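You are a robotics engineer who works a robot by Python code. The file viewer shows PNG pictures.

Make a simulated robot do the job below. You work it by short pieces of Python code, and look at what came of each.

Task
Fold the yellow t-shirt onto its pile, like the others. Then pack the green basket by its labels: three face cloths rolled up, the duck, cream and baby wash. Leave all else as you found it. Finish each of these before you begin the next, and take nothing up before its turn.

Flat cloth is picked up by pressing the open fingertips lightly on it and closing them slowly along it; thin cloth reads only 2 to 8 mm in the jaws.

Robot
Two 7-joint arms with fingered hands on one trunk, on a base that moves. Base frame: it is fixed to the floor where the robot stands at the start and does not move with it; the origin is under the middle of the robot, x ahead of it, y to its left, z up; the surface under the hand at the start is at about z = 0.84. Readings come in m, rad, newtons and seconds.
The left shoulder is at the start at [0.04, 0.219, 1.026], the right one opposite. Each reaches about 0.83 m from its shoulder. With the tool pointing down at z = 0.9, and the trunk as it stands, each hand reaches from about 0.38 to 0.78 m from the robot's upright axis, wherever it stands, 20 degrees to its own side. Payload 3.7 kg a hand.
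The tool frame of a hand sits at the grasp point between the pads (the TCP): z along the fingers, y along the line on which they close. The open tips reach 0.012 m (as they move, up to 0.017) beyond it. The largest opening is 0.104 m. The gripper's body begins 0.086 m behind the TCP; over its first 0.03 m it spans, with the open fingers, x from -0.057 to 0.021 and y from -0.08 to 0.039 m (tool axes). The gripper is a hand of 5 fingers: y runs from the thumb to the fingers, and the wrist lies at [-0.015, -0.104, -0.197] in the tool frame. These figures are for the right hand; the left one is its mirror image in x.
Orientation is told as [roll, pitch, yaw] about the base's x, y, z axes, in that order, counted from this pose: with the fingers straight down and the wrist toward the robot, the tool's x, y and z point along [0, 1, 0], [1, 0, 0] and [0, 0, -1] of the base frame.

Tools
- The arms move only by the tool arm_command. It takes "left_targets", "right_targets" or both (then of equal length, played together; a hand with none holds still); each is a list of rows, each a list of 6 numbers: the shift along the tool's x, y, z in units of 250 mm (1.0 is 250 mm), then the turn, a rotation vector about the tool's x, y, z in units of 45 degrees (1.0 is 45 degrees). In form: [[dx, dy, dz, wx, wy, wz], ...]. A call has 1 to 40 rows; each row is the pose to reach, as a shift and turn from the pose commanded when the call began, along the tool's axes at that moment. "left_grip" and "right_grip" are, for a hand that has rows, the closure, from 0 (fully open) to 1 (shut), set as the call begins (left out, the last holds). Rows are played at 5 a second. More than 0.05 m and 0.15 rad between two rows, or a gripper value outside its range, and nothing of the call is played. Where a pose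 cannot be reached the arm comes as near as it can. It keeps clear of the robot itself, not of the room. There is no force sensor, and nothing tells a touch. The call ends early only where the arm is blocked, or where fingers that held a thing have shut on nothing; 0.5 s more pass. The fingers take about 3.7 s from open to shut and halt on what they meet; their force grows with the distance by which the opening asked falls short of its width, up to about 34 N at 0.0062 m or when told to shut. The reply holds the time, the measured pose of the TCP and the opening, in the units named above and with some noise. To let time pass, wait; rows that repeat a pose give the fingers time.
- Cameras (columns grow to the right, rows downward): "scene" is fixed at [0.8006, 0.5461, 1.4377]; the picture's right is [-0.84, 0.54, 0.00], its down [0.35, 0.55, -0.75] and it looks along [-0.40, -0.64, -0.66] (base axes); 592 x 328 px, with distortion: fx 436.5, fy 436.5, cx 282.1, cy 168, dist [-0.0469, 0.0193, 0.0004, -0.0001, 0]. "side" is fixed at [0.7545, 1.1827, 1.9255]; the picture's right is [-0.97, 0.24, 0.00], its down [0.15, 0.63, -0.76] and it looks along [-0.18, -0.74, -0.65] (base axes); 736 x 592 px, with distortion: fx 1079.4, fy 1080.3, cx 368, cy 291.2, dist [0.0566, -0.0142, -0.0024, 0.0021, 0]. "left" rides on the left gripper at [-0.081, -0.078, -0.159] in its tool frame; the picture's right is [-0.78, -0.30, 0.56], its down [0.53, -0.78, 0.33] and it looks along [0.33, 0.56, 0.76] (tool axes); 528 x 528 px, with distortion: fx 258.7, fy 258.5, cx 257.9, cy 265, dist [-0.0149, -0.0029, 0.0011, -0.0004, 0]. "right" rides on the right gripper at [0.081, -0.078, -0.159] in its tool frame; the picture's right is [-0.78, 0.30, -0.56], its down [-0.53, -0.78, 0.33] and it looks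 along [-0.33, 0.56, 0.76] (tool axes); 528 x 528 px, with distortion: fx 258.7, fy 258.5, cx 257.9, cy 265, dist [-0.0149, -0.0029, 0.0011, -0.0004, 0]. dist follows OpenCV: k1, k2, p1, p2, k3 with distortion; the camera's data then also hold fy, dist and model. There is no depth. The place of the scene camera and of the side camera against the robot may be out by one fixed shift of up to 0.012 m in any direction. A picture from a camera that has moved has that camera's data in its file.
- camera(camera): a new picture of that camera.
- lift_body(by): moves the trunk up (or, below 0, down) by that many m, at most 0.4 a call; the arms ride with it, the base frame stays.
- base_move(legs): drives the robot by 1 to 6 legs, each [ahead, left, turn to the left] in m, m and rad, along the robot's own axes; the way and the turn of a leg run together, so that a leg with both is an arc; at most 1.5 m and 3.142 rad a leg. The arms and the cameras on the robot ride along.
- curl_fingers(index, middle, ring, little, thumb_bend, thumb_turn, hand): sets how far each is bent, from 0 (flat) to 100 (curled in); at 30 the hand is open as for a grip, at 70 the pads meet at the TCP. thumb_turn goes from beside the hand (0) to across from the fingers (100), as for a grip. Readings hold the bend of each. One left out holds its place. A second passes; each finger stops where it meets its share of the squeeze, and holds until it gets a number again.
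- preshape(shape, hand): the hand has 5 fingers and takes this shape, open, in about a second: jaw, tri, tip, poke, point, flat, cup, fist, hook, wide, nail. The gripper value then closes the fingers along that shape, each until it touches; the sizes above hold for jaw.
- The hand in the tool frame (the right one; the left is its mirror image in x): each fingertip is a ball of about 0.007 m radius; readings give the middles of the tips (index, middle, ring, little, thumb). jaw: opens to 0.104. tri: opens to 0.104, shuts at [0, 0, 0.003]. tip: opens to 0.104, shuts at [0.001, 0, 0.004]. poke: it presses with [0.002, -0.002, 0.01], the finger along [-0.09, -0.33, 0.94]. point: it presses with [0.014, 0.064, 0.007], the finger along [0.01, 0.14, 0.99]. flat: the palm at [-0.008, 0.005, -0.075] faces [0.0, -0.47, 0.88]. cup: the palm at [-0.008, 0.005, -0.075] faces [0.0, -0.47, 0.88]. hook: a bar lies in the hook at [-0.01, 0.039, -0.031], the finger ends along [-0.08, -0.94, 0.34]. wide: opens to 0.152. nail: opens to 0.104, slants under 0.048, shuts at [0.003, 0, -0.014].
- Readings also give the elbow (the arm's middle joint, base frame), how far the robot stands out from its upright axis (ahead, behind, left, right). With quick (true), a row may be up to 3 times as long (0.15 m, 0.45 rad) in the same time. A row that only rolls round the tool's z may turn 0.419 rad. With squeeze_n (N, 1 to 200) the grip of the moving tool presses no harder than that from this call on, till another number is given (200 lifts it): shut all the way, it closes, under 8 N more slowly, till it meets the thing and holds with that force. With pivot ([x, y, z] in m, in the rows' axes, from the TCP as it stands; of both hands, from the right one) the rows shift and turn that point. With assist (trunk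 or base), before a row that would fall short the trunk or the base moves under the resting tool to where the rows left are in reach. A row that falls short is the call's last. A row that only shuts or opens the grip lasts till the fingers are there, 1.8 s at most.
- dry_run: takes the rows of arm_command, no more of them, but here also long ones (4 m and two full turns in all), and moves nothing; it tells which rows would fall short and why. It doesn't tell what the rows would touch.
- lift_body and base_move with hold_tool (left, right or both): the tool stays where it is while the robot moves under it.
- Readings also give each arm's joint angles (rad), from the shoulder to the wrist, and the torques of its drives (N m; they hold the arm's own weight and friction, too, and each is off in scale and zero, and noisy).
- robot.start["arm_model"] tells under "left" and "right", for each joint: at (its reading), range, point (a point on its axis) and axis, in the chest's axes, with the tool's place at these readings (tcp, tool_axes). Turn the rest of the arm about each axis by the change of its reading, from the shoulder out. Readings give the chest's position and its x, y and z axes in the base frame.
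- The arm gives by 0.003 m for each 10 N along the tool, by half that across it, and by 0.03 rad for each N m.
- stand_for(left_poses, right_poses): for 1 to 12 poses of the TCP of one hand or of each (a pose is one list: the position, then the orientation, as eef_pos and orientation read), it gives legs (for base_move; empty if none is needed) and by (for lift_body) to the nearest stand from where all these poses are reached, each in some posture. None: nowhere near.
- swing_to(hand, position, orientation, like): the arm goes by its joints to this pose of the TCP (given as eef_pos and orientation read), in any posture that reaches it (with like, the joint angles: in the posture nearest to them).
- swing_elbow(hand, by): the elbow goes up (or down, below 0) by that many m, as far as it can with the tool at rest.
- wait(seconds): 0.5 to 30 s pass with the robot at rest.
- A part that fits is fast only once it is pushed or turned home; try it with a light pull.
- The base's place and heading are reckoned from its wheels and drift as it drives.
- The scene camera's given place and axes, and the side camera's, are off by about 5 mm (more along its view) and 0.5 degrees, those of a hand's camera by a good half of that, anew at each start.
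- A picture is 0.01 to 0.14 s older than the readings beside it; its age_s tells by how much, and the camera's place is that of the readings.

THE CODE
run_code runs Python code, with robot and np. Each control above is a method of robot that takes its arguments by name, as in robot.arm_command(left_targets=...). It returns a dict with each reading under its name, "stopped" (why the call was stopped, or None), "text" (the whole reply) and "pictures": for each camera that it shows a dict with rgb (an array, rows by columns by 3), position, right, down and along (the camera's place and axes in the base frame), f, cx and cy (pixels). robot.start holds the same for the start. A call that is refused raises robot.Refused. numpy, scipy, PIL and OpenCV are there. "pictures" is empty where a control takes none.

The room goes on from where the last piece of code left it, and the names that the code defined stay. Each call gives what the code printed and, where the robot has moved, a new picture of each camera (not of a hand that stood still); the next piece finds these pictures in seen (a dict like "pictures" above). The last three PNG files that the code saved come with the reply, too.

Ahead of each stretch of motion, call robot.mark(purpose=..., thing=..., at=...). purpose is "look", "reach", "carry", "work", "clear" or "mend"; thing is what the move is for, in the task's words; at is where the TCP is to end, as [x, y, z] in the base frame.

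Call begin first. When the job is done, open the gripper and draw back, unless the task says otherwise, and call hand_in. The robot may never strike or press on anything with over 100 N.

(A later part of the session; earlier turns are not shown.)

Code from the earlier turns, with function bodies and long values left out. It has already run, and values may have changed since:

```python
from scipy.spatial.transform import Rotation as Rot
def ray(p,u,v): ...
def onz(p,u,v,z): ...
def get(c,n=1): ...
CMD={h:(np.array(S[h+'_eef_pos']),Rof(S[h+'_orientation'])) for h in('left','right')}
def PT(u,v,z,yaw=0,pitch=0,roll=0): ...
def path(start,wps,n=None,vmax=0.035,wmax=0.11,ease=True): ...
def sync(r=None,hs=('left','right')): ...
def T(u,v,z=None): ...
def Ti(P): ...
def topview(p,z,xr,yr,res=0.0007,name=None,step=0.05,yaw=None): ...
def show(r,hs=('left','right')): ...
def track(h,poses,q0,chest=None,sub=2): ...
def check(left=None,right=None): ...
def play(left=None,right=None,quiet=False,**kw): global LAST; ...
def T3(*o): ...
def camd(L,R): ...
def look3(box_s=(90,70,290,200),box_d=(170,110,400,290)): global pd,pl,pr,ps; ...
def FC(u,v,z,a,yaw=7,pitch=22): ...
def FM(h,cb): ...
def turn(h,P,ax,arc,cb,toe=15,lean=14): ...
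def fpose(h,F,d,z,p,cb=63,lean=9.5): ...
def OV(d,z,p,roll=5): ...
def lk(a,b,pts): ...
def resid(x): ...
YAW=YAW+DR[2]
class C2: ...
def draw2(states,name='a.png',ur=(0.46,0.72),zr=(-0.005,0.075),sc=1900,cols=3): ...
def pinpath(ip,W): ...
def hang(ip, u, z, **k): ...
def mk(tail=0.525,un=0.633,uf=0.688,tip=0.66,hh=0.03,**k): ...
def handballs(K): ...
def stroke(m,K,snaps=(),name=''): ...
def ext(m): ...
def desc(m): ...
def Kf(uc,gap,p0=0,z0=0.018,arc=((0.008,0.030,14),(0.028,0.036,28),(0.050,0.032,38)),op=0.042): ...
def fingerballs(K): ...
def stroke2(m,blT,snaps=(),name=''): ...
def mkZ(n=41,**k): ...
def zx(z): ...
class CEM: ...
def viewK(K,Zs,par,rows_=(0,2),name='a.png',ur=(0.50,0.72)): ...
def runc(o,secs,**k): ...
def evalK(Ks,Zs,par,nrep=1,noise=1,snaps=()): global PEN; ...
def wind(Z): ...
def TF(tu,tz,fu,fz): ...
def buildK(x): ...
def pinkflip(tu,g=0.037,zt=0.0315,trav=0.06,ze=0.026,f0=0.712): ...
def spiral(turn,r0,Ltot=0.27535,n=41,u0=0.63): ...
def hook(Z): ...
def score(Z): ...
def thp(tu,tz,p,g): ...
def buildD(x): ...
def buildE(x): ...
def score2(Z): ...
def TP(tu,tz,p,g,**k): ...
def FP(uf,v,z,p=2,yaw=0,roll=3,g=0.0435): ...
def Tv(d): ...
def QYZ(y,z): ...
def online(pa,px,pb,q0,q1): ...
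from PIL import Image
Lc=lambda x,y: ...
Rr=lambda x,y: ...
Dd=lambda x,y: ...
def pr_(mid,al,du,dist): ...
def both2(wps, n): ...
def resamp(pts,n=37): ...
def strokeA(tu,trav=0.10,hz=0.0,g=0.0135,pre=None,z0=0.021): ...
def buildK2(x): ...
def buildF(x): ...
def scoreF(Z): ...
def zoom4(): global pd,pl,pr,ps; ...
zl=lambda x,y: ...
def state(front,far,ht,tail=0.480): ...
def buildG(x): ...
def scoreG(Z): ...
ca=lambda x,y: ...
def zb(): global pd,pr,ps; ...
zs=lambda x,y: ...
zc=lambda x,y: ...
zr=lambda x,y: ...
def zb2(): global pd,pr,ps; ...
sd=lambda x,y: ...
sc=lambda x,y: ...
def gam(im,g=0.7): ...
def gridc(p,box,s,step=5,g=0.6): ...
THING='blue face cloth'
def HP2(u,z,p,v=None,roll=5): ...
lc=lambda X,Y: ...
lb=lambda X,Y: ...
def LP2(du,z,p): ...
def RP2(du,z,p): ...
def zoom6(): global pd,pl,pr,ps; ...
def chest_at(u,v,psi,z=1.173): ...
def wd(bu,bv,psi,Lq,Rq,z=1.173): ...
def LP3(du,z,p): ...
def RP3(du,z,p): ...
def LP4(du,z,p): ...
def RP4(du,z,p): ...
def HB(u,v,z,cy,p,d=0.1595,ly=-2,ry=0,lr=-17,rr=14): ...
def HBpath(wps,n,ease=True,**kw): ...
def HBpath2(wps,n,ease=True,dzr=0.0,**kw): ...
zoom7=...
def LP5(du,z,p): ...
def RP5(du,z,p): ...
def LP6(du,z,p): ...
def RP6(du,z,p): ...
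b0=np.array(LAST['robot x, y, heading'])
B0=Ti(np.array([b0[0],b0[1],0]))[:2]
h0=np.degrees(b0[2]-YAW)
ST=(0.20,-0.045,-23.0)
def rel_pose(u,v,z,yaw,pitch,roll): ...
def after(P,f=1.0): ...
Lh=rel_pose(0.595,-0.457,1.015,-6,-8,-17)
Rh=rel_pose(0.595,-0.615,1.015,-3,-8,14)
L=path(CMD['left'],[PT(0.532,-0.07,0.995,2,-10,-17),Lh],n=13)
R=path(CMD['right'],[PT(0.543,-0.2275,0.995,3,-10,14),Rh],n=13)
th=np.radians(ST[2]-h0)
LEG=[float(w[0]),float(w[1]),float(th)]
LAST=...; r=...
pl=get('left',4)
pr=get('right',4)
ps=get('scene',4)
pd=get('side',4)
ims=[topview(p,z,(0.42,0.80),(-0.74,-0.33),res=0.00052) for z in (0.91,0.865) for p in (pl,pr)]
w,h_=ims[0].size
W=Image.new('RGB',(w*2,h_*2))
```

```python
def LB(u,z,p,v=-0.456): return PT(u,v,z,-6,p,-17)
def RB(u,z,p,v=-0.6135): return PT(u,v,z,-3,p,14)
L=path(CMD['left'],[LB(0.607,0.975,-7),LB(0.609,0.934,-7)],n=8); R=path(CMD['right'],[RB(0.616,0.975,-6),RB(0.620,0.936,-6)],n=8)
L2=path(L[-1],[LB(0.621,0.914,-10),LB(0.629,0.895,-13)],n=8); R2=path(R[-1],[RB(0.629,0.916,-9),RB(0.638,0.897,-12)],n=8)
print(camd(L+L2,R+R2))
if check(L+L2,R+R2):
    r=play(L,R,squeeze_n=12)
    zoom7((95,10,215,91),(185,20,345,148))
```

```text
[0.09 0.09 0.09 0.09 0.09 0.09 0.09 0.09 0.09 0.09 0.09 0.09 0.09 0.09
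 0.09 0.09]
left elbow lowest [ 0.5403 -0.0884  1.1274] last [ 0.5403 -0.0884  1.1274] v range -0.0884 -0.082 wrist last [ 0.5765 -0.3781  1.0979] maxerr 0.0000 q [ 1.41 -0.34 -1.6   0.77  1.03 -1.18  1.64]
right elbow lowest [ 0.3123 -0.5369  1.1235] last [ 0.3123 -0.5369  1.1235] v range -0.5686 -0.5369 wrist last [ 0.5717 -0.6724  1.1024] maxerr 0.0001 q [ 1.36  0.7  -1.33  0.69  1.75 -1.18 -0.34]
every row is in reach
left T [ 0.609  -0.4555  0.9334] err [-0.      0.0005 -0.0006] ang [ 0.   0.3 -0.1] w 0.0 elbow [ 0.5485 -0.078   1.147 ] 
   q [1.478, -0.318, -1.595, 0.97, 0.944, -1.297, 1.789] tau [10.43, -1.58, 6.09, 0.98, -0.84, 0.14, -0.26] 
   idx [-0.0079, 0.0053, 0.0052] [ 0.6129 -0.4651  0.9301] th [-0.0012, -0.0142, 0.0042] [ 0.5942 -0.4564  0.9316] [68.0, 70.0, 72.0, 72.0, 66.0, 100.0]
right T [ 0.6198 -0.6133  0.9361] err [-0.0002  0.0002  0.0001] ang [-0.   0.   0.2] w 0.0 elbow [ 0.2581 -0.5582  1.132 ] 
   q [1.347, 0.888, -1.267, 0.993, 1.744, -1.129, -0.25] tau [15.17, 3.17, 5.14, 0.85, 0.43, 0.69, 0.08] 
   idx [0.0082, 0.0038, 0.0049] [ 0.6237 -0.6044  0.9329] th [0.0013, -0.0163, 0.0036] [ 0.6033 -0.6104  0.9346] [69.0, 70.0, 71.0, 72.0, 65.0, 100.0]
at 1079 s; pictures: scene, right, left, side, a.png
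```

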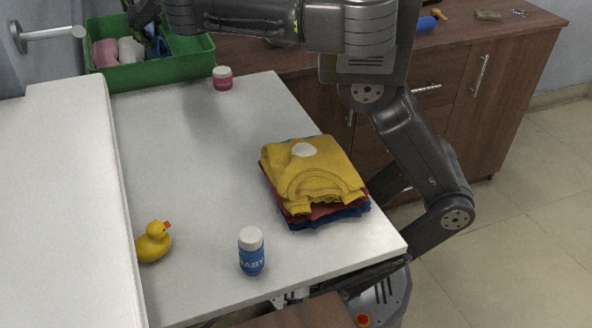

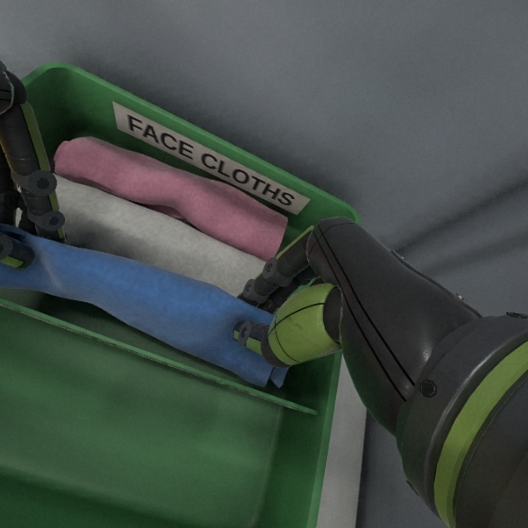

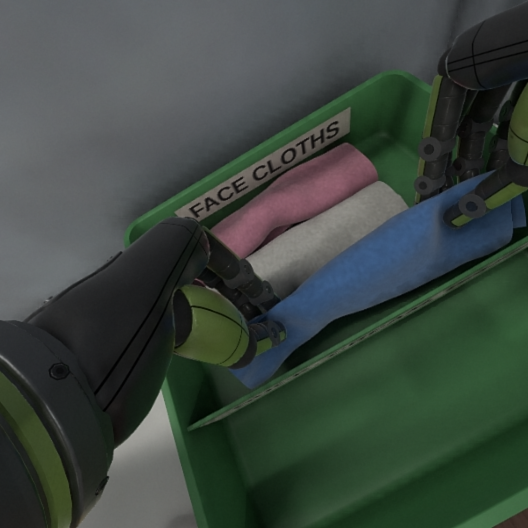

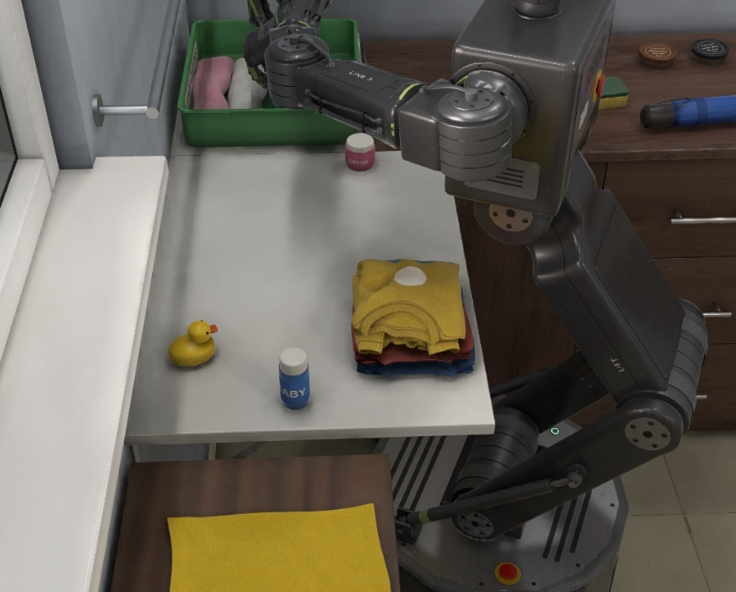

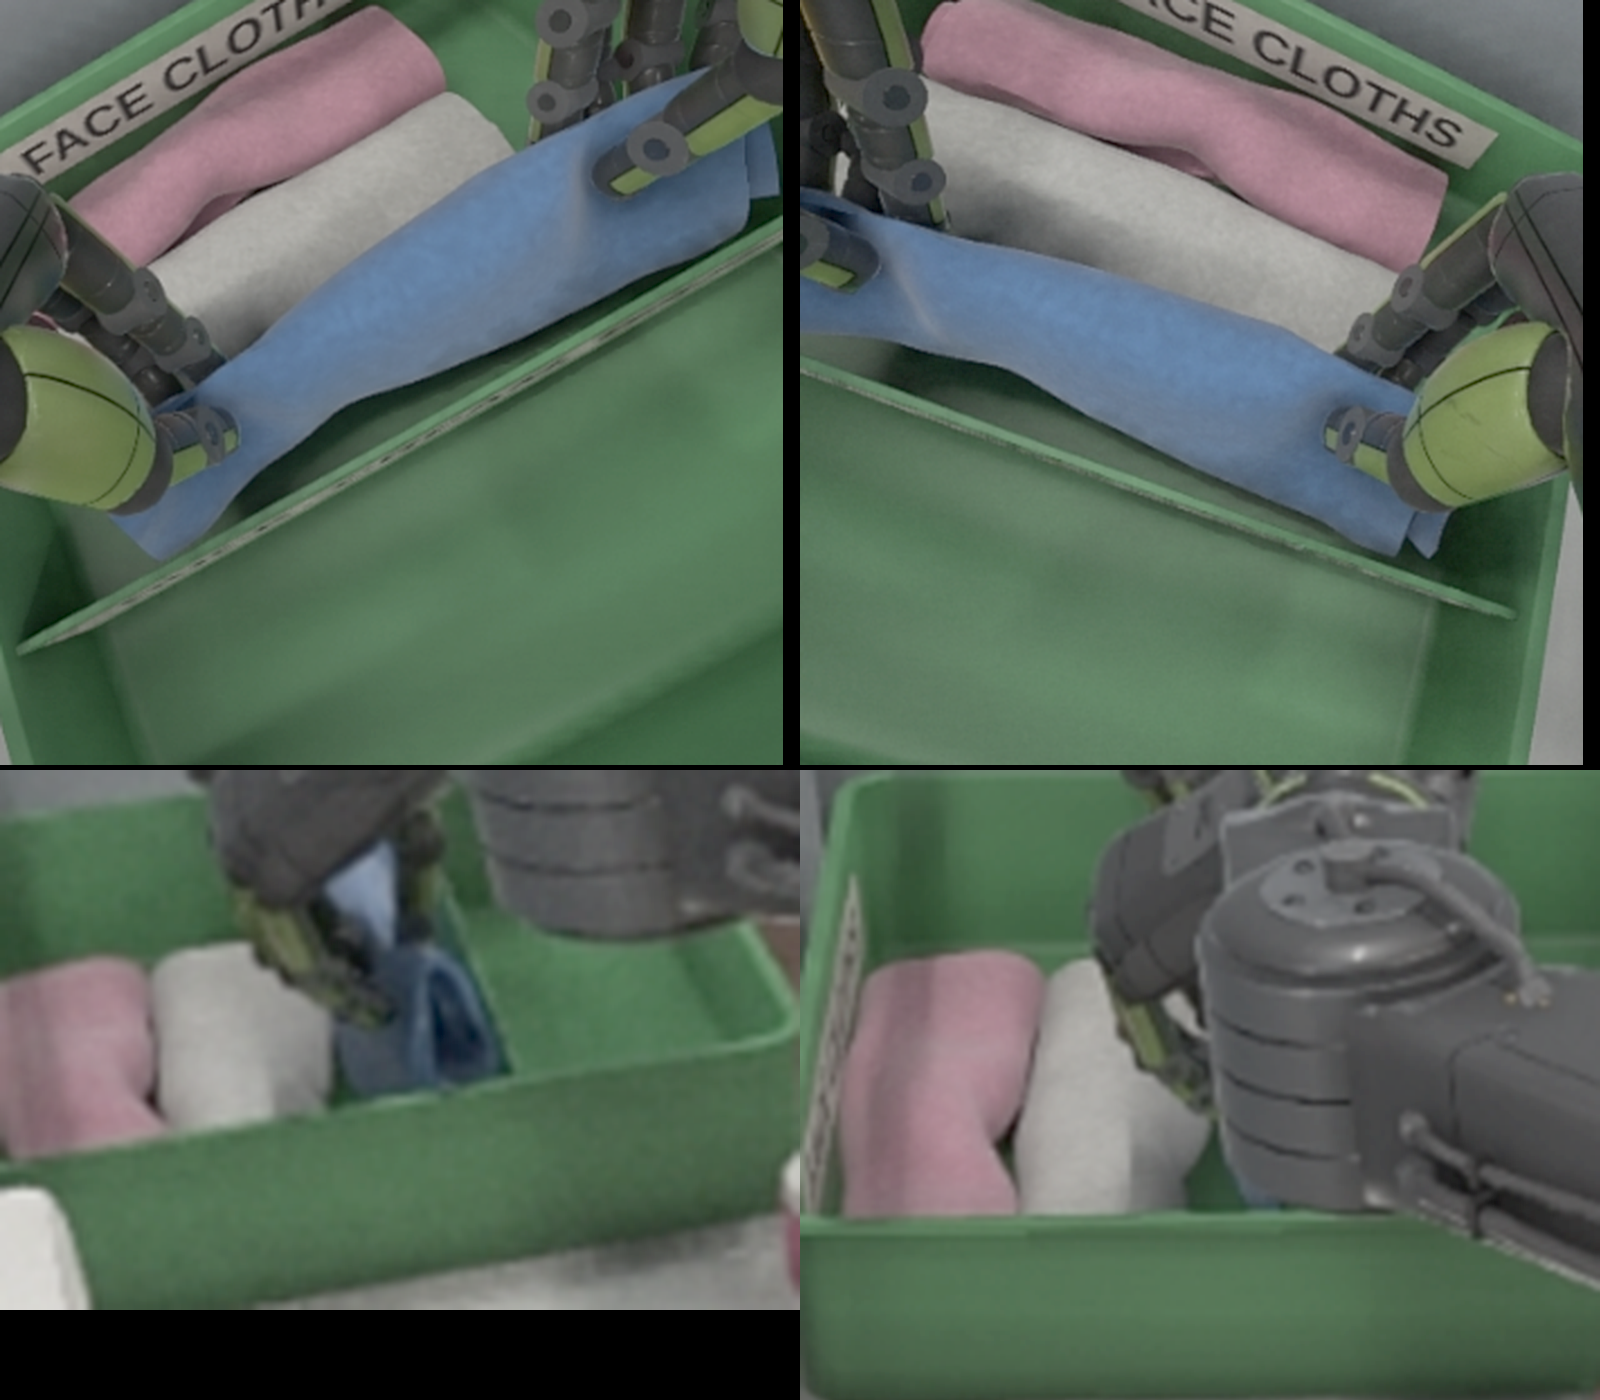

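```python
L2=path(CMD['left'],[LB(0.621,0.915,-10),LB(0.629,0.896,-13)],n=8); R2=path(CMD['right'],[RB(0.623,0.915,-9),RB(0.634,0.897,-12)],n=8)
r=play(L2,R2,squeeze_n=12)
zoom7((95,10,215,91),(185,20,345,148))
```

```text
left T [ 0.6292 -0.4559  0.8961] err [0.0002 0.0001 0.0001] ang [ 0.  -0.   0.2] w 0.0 elbow [ 0.5392 -0.0837  1.129 ] 
   q [1.417, -0.347, -1.595, 0.77, 1.031, -1.192, 1.644] tau [10.14, -2.01, 5.09, 1.17, -0.62, 0.2, -0.26] 
   idx [-0.0079, 0.0053, 0.0052] [ 0.6328 -0.4654  0.8923] th [-0.0012, -0.0142, 0.0042] [ 0.6144 -0.4568  0.8957] [68.0, 70.0, 72.0, 72.0, 66.0, 100.0]
right T [ 0.6337 -0.614   0.8969] err [-0.0003 -0.0005 -0.0001] ang [ 0.1 -0.  -0. ] w 0.0 elbow [ 0.3046 -0.5359  1.1219] 
   q [1.342, 0.723, -1.29, 0.731, 1.723, -1.189, -0.328] tau [16.31, 2.2, 4.2, 0.67, 0.51, 0.42, 0.05] 
   idx [0.0082, 0.0038, 0.0049] [ 0.6373 -0.6051  0.8934] th [0.0004, -0.0179, 0.0036] [ 0.6155 -0.6118  0.8973] [69.0, 70.0, 71.0, 72.0, 65.0, 100.0]
at 1081 s; pictures: scene, right, left, side, a.png
```

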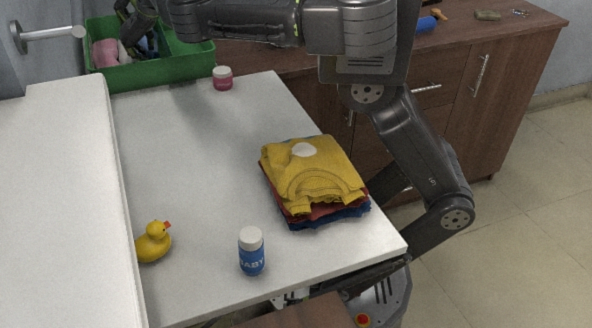

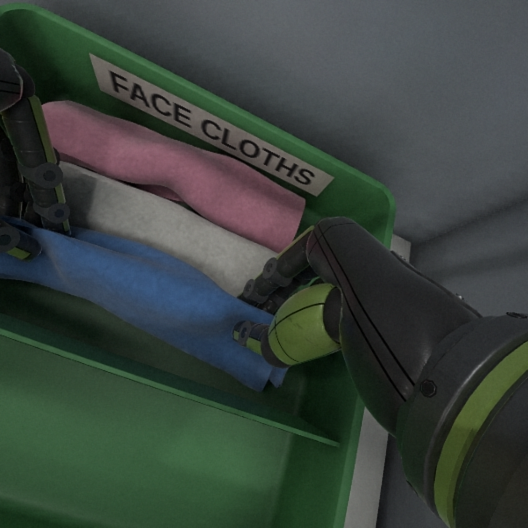

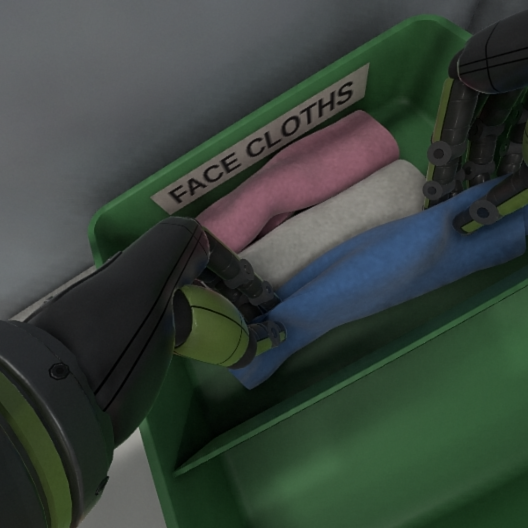

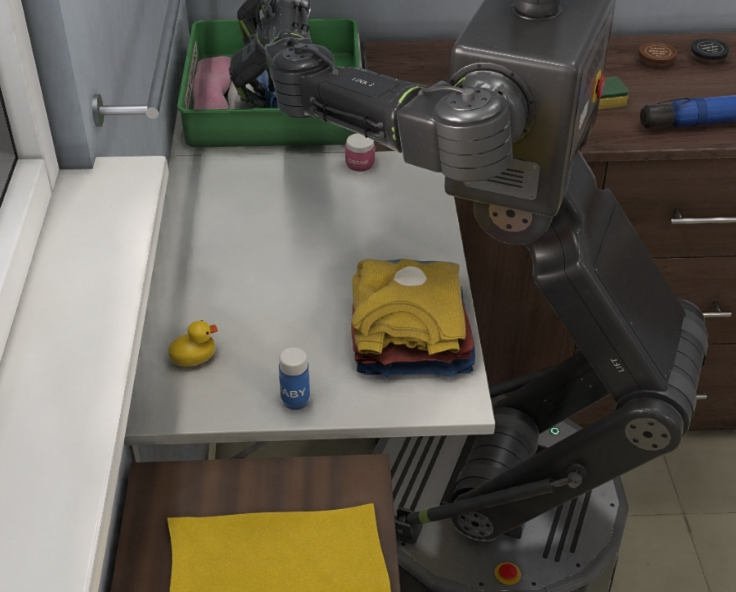

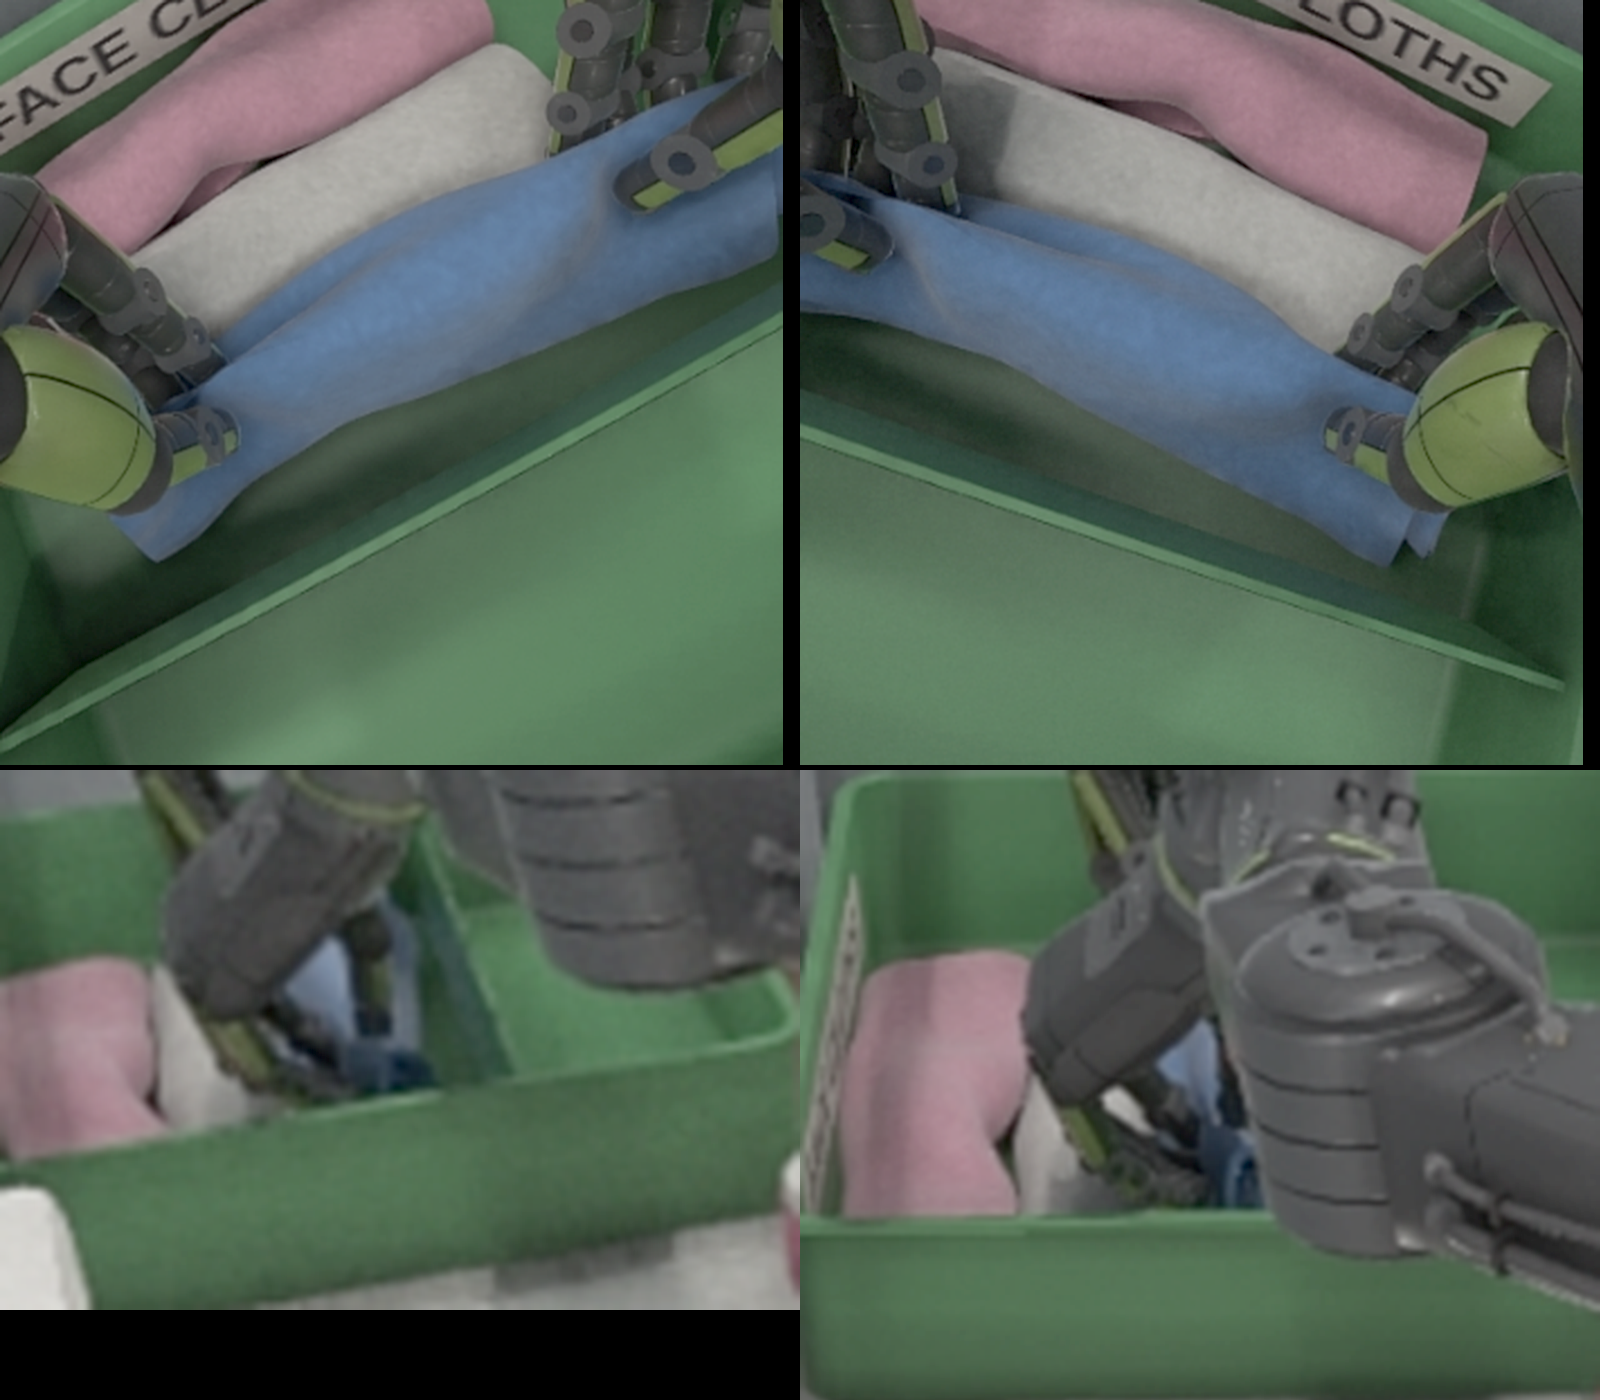

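```python
L=path(CMD['left'],[LB(0.619,0.889,-14)],n=4); R=path(CMD['right'],[RB(0.625,0.890,-13)],n=4)
r=play(L,R,squeeze_n=12,quiet=True)
Lo=path(CMD['left'],[LB(0.624,0.891,-14),LB(0.630,0.899,-13)],n=6,ease=False); Ro=path(CMD['right'],[RB(0.630,0.892,-13),RB(0.636,0.900,-12)],n=6,ease=False)
Lo+=path(Lo[-1],[LB(0.630,0.93,-8),LB(0.622,0.975,-3,v=-0.45)],n=6); Ro+=path(Ro[-1],[RB(0.636,0.93,-8),RB(0.624,0.975,-3)],n=6)
robot.mark(purpose='clear',thing=THING,at=[float(x) for x in Ro[-1][0]])
r=play(Lo,Ro,left_grip=0.70,right_grip=0.70,squeeze_n=12)
zoom7((95,10,215,91),(185,20,345,148))
ims=[topview(p,0.865,(0.53,0.80),(-0.72,-0.34),res=0.00048) for p in (pl,pr)]
W=Image.new('RGB',(ims[0].width*2,ims[0].height)); W.paste(ims[0],(0,0)); W.paste(ims[1],(ims[0].width,0)); gam(W,0.55).save('t.png')
```

```text
left T [ 0.6214 -0.45    0.9757] err [-0.0006 -0.      0.0007] ang [ 0.1 -0.1  0.2] w 0.0318 elbow [ 0.5555 -0.0725  1.1751] 
   q [1.576, -0.29, -1.604, 1.033, 0.962, -1.337, 1.808] tau [9.81, -0.35, 6.03, -0.38, -0.87, 0.18, -0.32] 
   idx [-0.0056, 0.0231, 0.0047] [ 0.6435 -0.459   0.9717] th [-0.0001, -0.0238, 0.0033] [ 0.5975 -0.4486  0.9738] [58.0, 58.0, 58.0, 58.0, 57.0, 100.0]
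right T [ 0.6234 -0.6132  0.9751] err [-0.0006  0.0003  0.0001] ang [-0.1 -0.1  0.1] w 0.0337 elbow [ 0.2506 -0.5616  1.1458] 
   q [1.405, 0.92, -1.265, 1.042, 1.758, -1.138, -0.223] tau [14.72, 2.44, 5.65, 0.59, 0.5, 0.64, 0.09] 
   idx [0.0058, 0.0232, 0.0036] [ 0.6468 -0.6079  0.9718] th [0.0003, -0.0233, 0.003] [ 0.6001 -0.611   0.9735] [58.0, 58.0, 58.0, 58.0, 56.0, 100.0]
at 1085 s; pictures: scene, right, left, side, a.png, t.png
```

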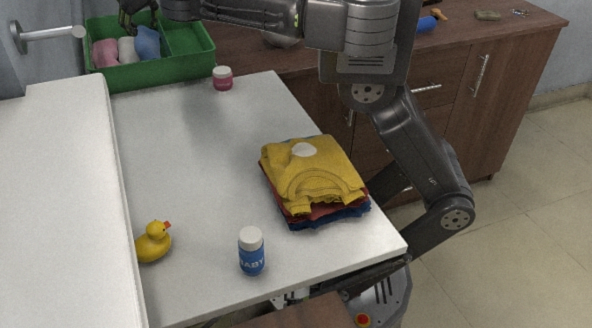

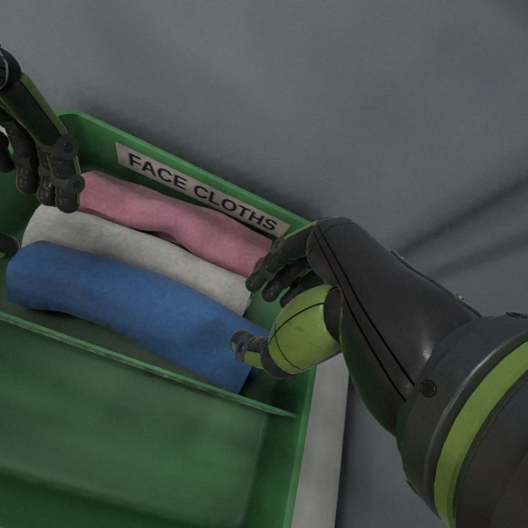

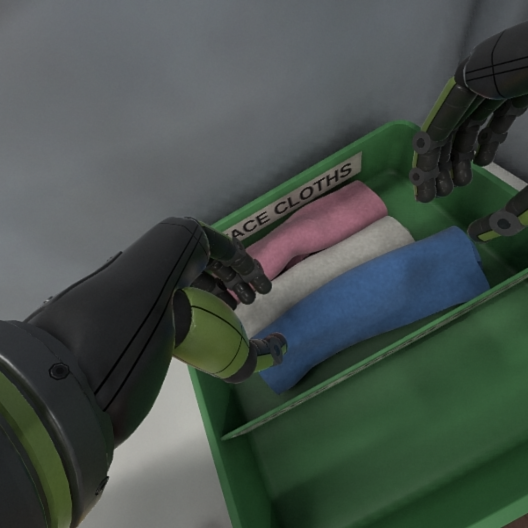

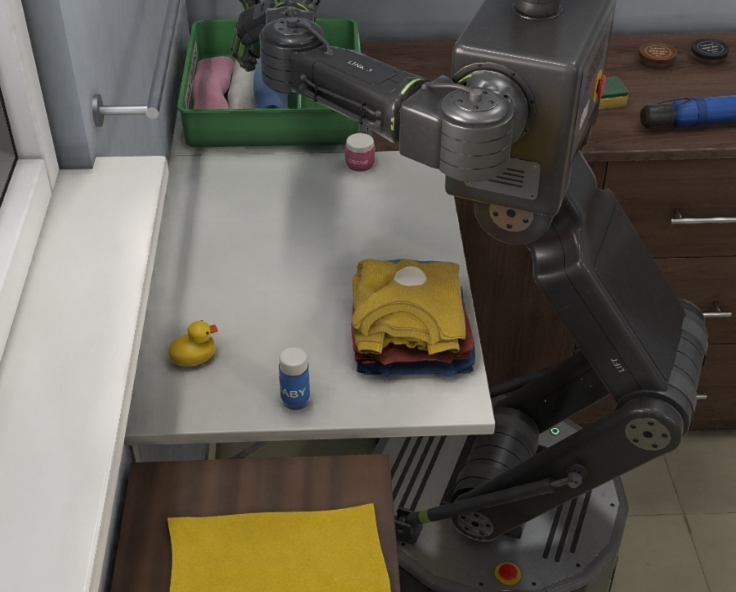

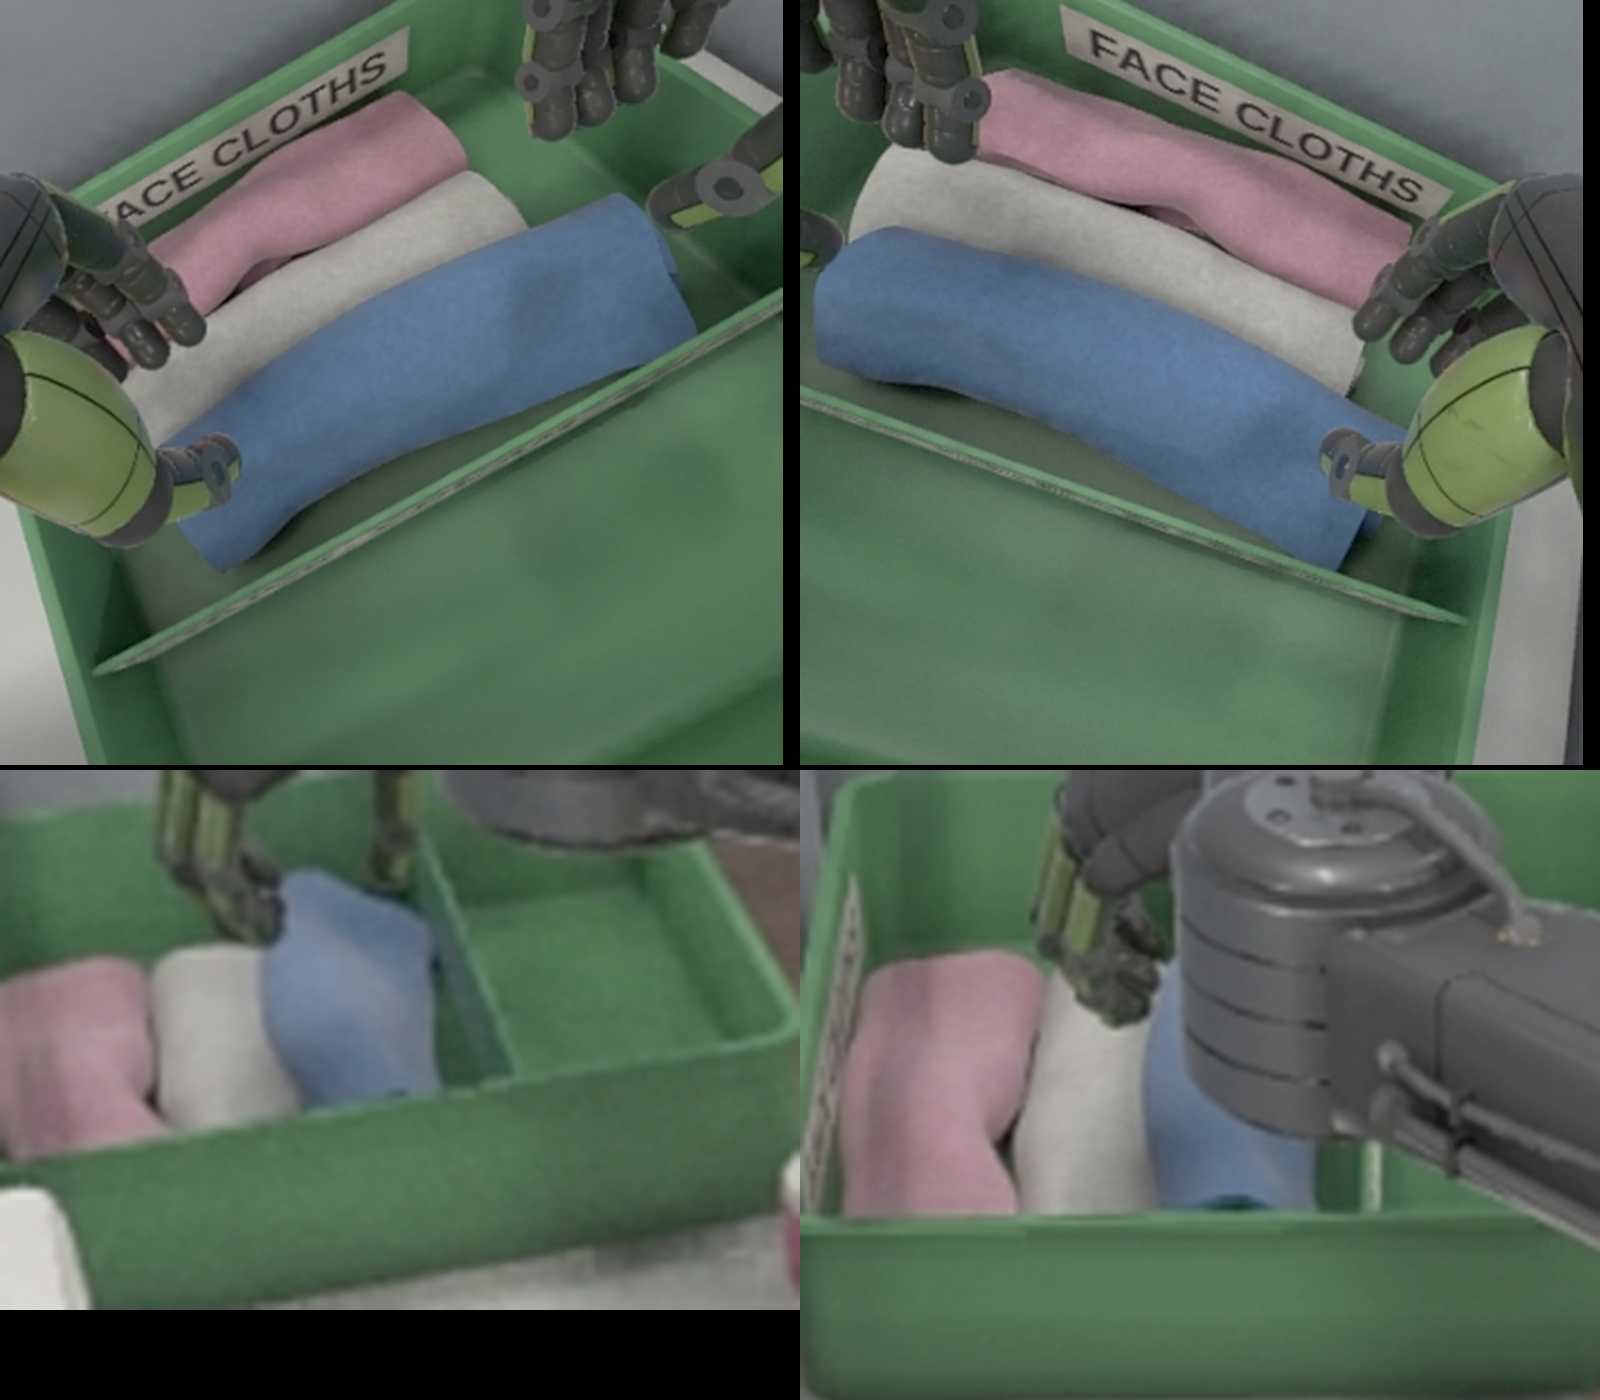

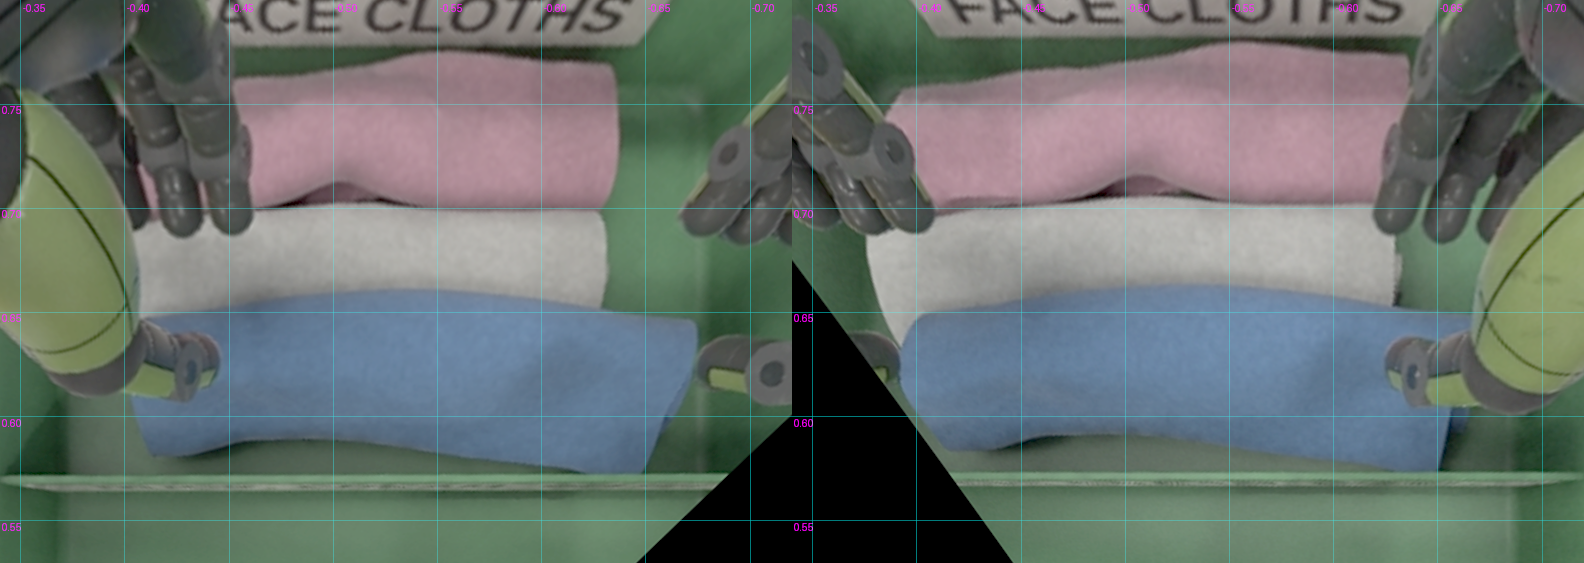

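```python
ps=get('scene',8); pd=get('side',8)
W=Image.new('RGB',(1600,1500))
W.paste(gridc(ps,(122,210,184,272),12.5,step=10),(0,0)); W.paste(gridc(pd,(160,312,224,374),12.4,step=10),(800,0))
W.paste(gridc(ps,(222,220,284,280),12,step=10),(0,780)); W.paste(gridc(pd,(262,342,330,412),10.2,step=10),(800,780))
gam(W,0.8).save('a.png')
```

```text
at 1085 s; pictures: a.png
```

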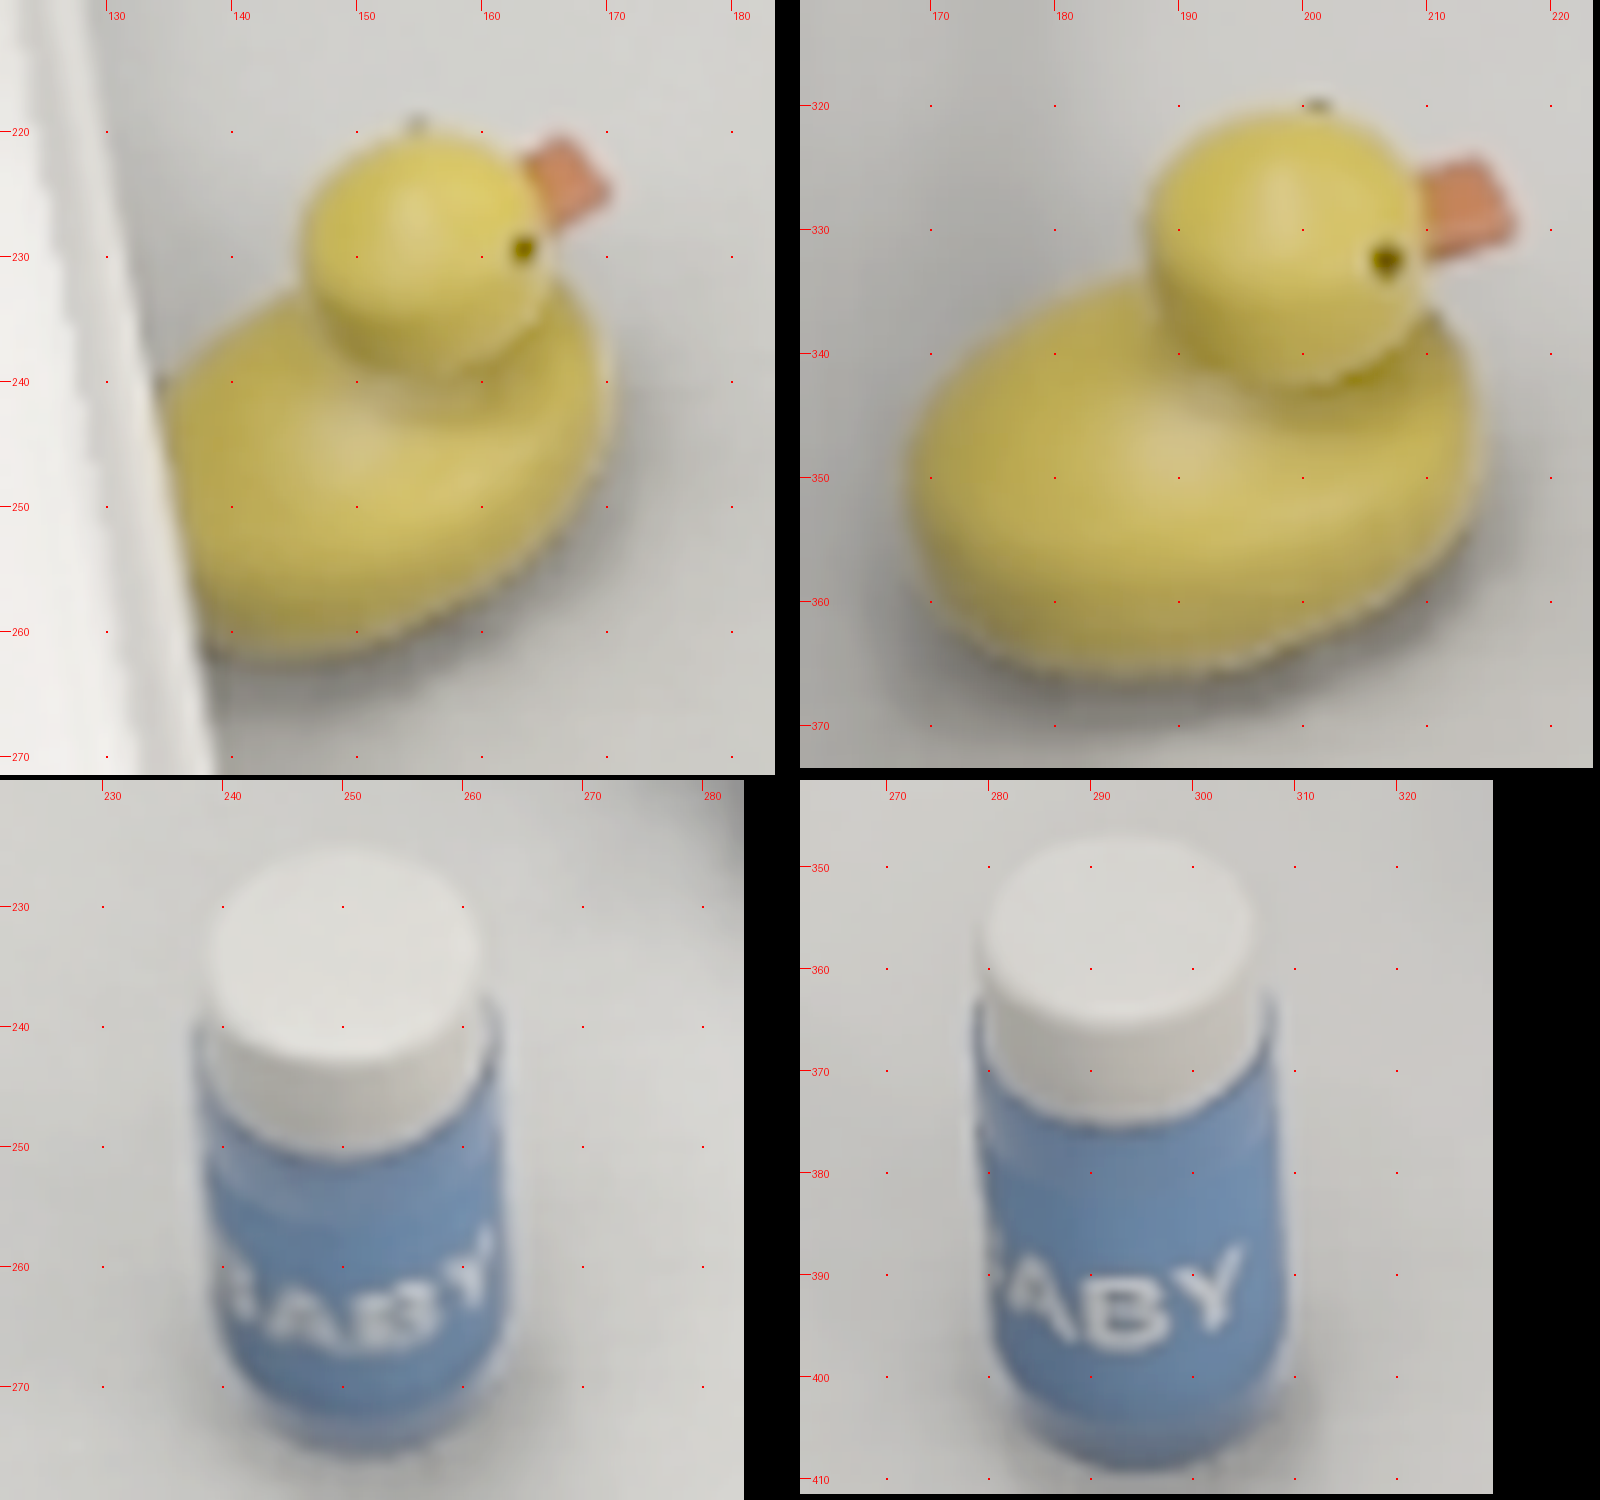

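```python
from scipy.optimize import least_squares
def rayT(p,u,v):
    o,r=ray(p,u,v); O=Ti(o); return np.array(O,float),Rot.from_euler('z',-YAW).apply(r)
sd_=[(167.8,351),(169,357),(172,362),(177,365),(185,366.3),(194,365.3),(203,362),(210,357.5),(213.5,351),(214.5,345),(213,339.5),(210,336),(187,333.2),(180,335.2),(174,339),(169.5,344)]
sc_=[(170.7,240),(170,246),(166,253),(160,258),(152,261.5),(144,262.5),(138,262),(169,235.5),(166,231.5),(145,232.7),(140,236),(135,240)]
RAYS=[rayT(pd,*q) for q in sd_]+[rayT(ps,*q) for q in sc_]
def ell(x,rays):
    c=np.array([x[0],x[1],0.838+x[4]]); M=np.diag(1/np.array(x[2:5]))@Rot.from_euler('z',-x[5],degrees=True).as_matrix(); out=[]
    for O,D in rays:
        o=M@(O-c); d=M@D; d/=np.linalg.norm(d); out.append((np.linalg.norm(o-d*(o@d))-1)*0.025)
    return out
f=least_squares(ell,[0.72,0.185,0.037,0.026,0.02,22],args=(RAYS,),x_scale=[.01,.01,.01,.01,.01,10]); DUCK=f.x; print(f.x.round(4),np.std(f.fun).round(4))
print('head',T3((pd,198.7,331.5),(ps,156.2,229.8)),11.2/1079*np.linalg.norm(T(0.7,0.18,0.885)-pd['position']))
print('beak',T3((pd,215.5,327),(ps,168.5,222.8)),'eye',T3((pd,206.8,332.4),(ps,163.3,229.4)))
print('cap top',T3((pd,292.8,356),(ps,250.2,233.8)),[Ti(onz(pd,292.8,356,z)) for z in (0.92,0.925)],'base',Ti(onz(pd,294.6,399,0.84)),Ti(onz(ps,251.4,267.3,0.84)))
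d=np.linalg.norm(T(0.567,0.272,0.92)-pd['position']); print('cap dia',26.5/1079*d,'body dia',29.7/1079*(d+0.02))
```

```text
[ 0.7163  0.1896  0.0341  0.0262  0.0221 21.8178] 0.0005
head (array([0.702 , 0.1889, 0.8935]), [0.0003, 0.0003]) 0.016056452904868523
beak (array([0.6801, 0.1756, 0.8887]), [0.0001, 0.0001]) eye (array([0.6907, 0.1918, 0.8936]), [0.0001, 0.0001])
cap top (array([0.5677, 0.2768, 0.9257]), [0.0002, 0.0002]) [array([0.5681, 0.2712, 0.92  ]), array([0.5678, 0.2764, 0.925 ])] base [0.5691 0.2736 0.84  ] [0.5687 0.2757 0.84  ]
cap dia 0.03549428312913324 body dia 0.040330894974072516
at 1085 s; pictures: none, as the robot has not moved
```

```python
THING='duck'
dk=np.array([0.7163,0.188]); dyaw=-68
def DG(z,back=0.0,p=10,ro=8):
    return PT(dk[0]-0.002-back*0.93,dk[1]-0.001-back*0.37,z,dyaw,p,ro)
L=path(CMD['left'],[PT(0.635,-0.33,0.985,-20,3,-10),PT(0.675,-0.10,0.96,-45,8,2),PT(0.69,0.09,0.945,-62,10,8),DG(0.935,0.012)],n=24)
R=path(CMD['right'],[PT(0.50,-0.615,0.995,15,5,12)],n=12)
o=track('left',L+[DG(0.90),DG(0.866)],LAST['left_joint angles'])
for x in o[::3]+o[-2:]: print(Ti(x[1][3]).round(3),Ti(x[1][5]).round(3),x[0].round(2),round(x[2],4))
o=track('right',R,LAST['right_joint angles']); print(Ti(o[-1][1][3]),Ti(o[-1][1][5]))
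P=DG(0.866); print([Ti(P[0]+P[1]@q).round(3) for q in [[0.058,0.05,-0.05],[0.058,-0.03,-0.12],[0.015,-0.104,-0.197],[-0.081,-0.078,-0.159],[0,-0.068,-0.06]]])
print(camd(L,R+[R[-1]]*12).min())
ok=check(L+[DG(0.90),DG(0.866)],None)
```

```text
[ 0.574 -0.056  1.178] [ 0.536 -0.347  1.167] [ 1.59 -0.2  -1.61  1.17  0.96 -1.35  1.81] 0.0
[0.611 0.007 1.191] [ 0.541 -0.278  1.171] [ 1.63  0.03 -1.64  1.52  0.93 -1.36  1.77] 0.0
[0.634 0.083 1.2  ] [ 0.552 -0.197  1.168] [ 1.66  0.28 -1.69  1.82  0.89 -1.33  1.67] 0.0
[0.637 0.178 1.201] [ 0.57  -0.104  1.155] [ 1.68  0.58 -1.76  2.07  0.83 -1.21  1.5 ] 0.0
[0.605 0.282 1.198] [ 0.588 -0.005  1.142] [ 1.7   0.92 -1.85  2.24  0.77 -1.01  1.21] 0.0
[0.534 0.375 1.189] [0.6   0.095 1.132] [ 1.76  1.29 -1.95  2.31  0.86 -0.76  0.78] 0.0
[0.455 0.428 1.171] [0.611 0.184 1.123] [ 1.81  1.6  -2.01  2.26  1.24 -0.61  0.1 ] 0.0
[0.405 0.445 1.158] [0.628 0.259 1.116] [ 1.81  1.77 -1.99  2.12  1.72 -0.64 -0.57] 0.0
[0.403 0.446 1.154] [0.651 0.31  1.076] [ 1.84  1.78 -2.13  1.92  2.02 -0.63 -1.02] 0.0
[0.403 0.446 1.154] [0.651 0.31  1.076] [ 1.84  1.78 -2.13  1.92  2.02 -0.63 -1.02] 0.0
[0.415 0.442 1.156] [0.651 0.31  1.042] [ 1.83  1.73 -2.24  1.87  2.11 -0.52 -1.14] 0.0
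[ 0.1308 -0.5815  1.1482] [ 0.3979 -0.7     1.175 ]
[array([0.776, 0.17 , 0.931]), array([0.733, 0.25 , 0.986]), array([0.652, 0.309, 1.042]), array([0.581, 0.243, 0.996]), array([0.678, 0.256, 0.913])]
0.12
left elbow lowest [0.3875 0.4491 1.1512] last [0.4154 0.4422 1.1556] v range -0.0557 0.4491 wrist last [0.6513 0.3095 1.0421] maxerr 0.0000 q [ 1.83  1.73 -2.24  1.87  2.11 -0.52 -1.14]
every row is in reach
at 1085 s; pictures: scene, side
```

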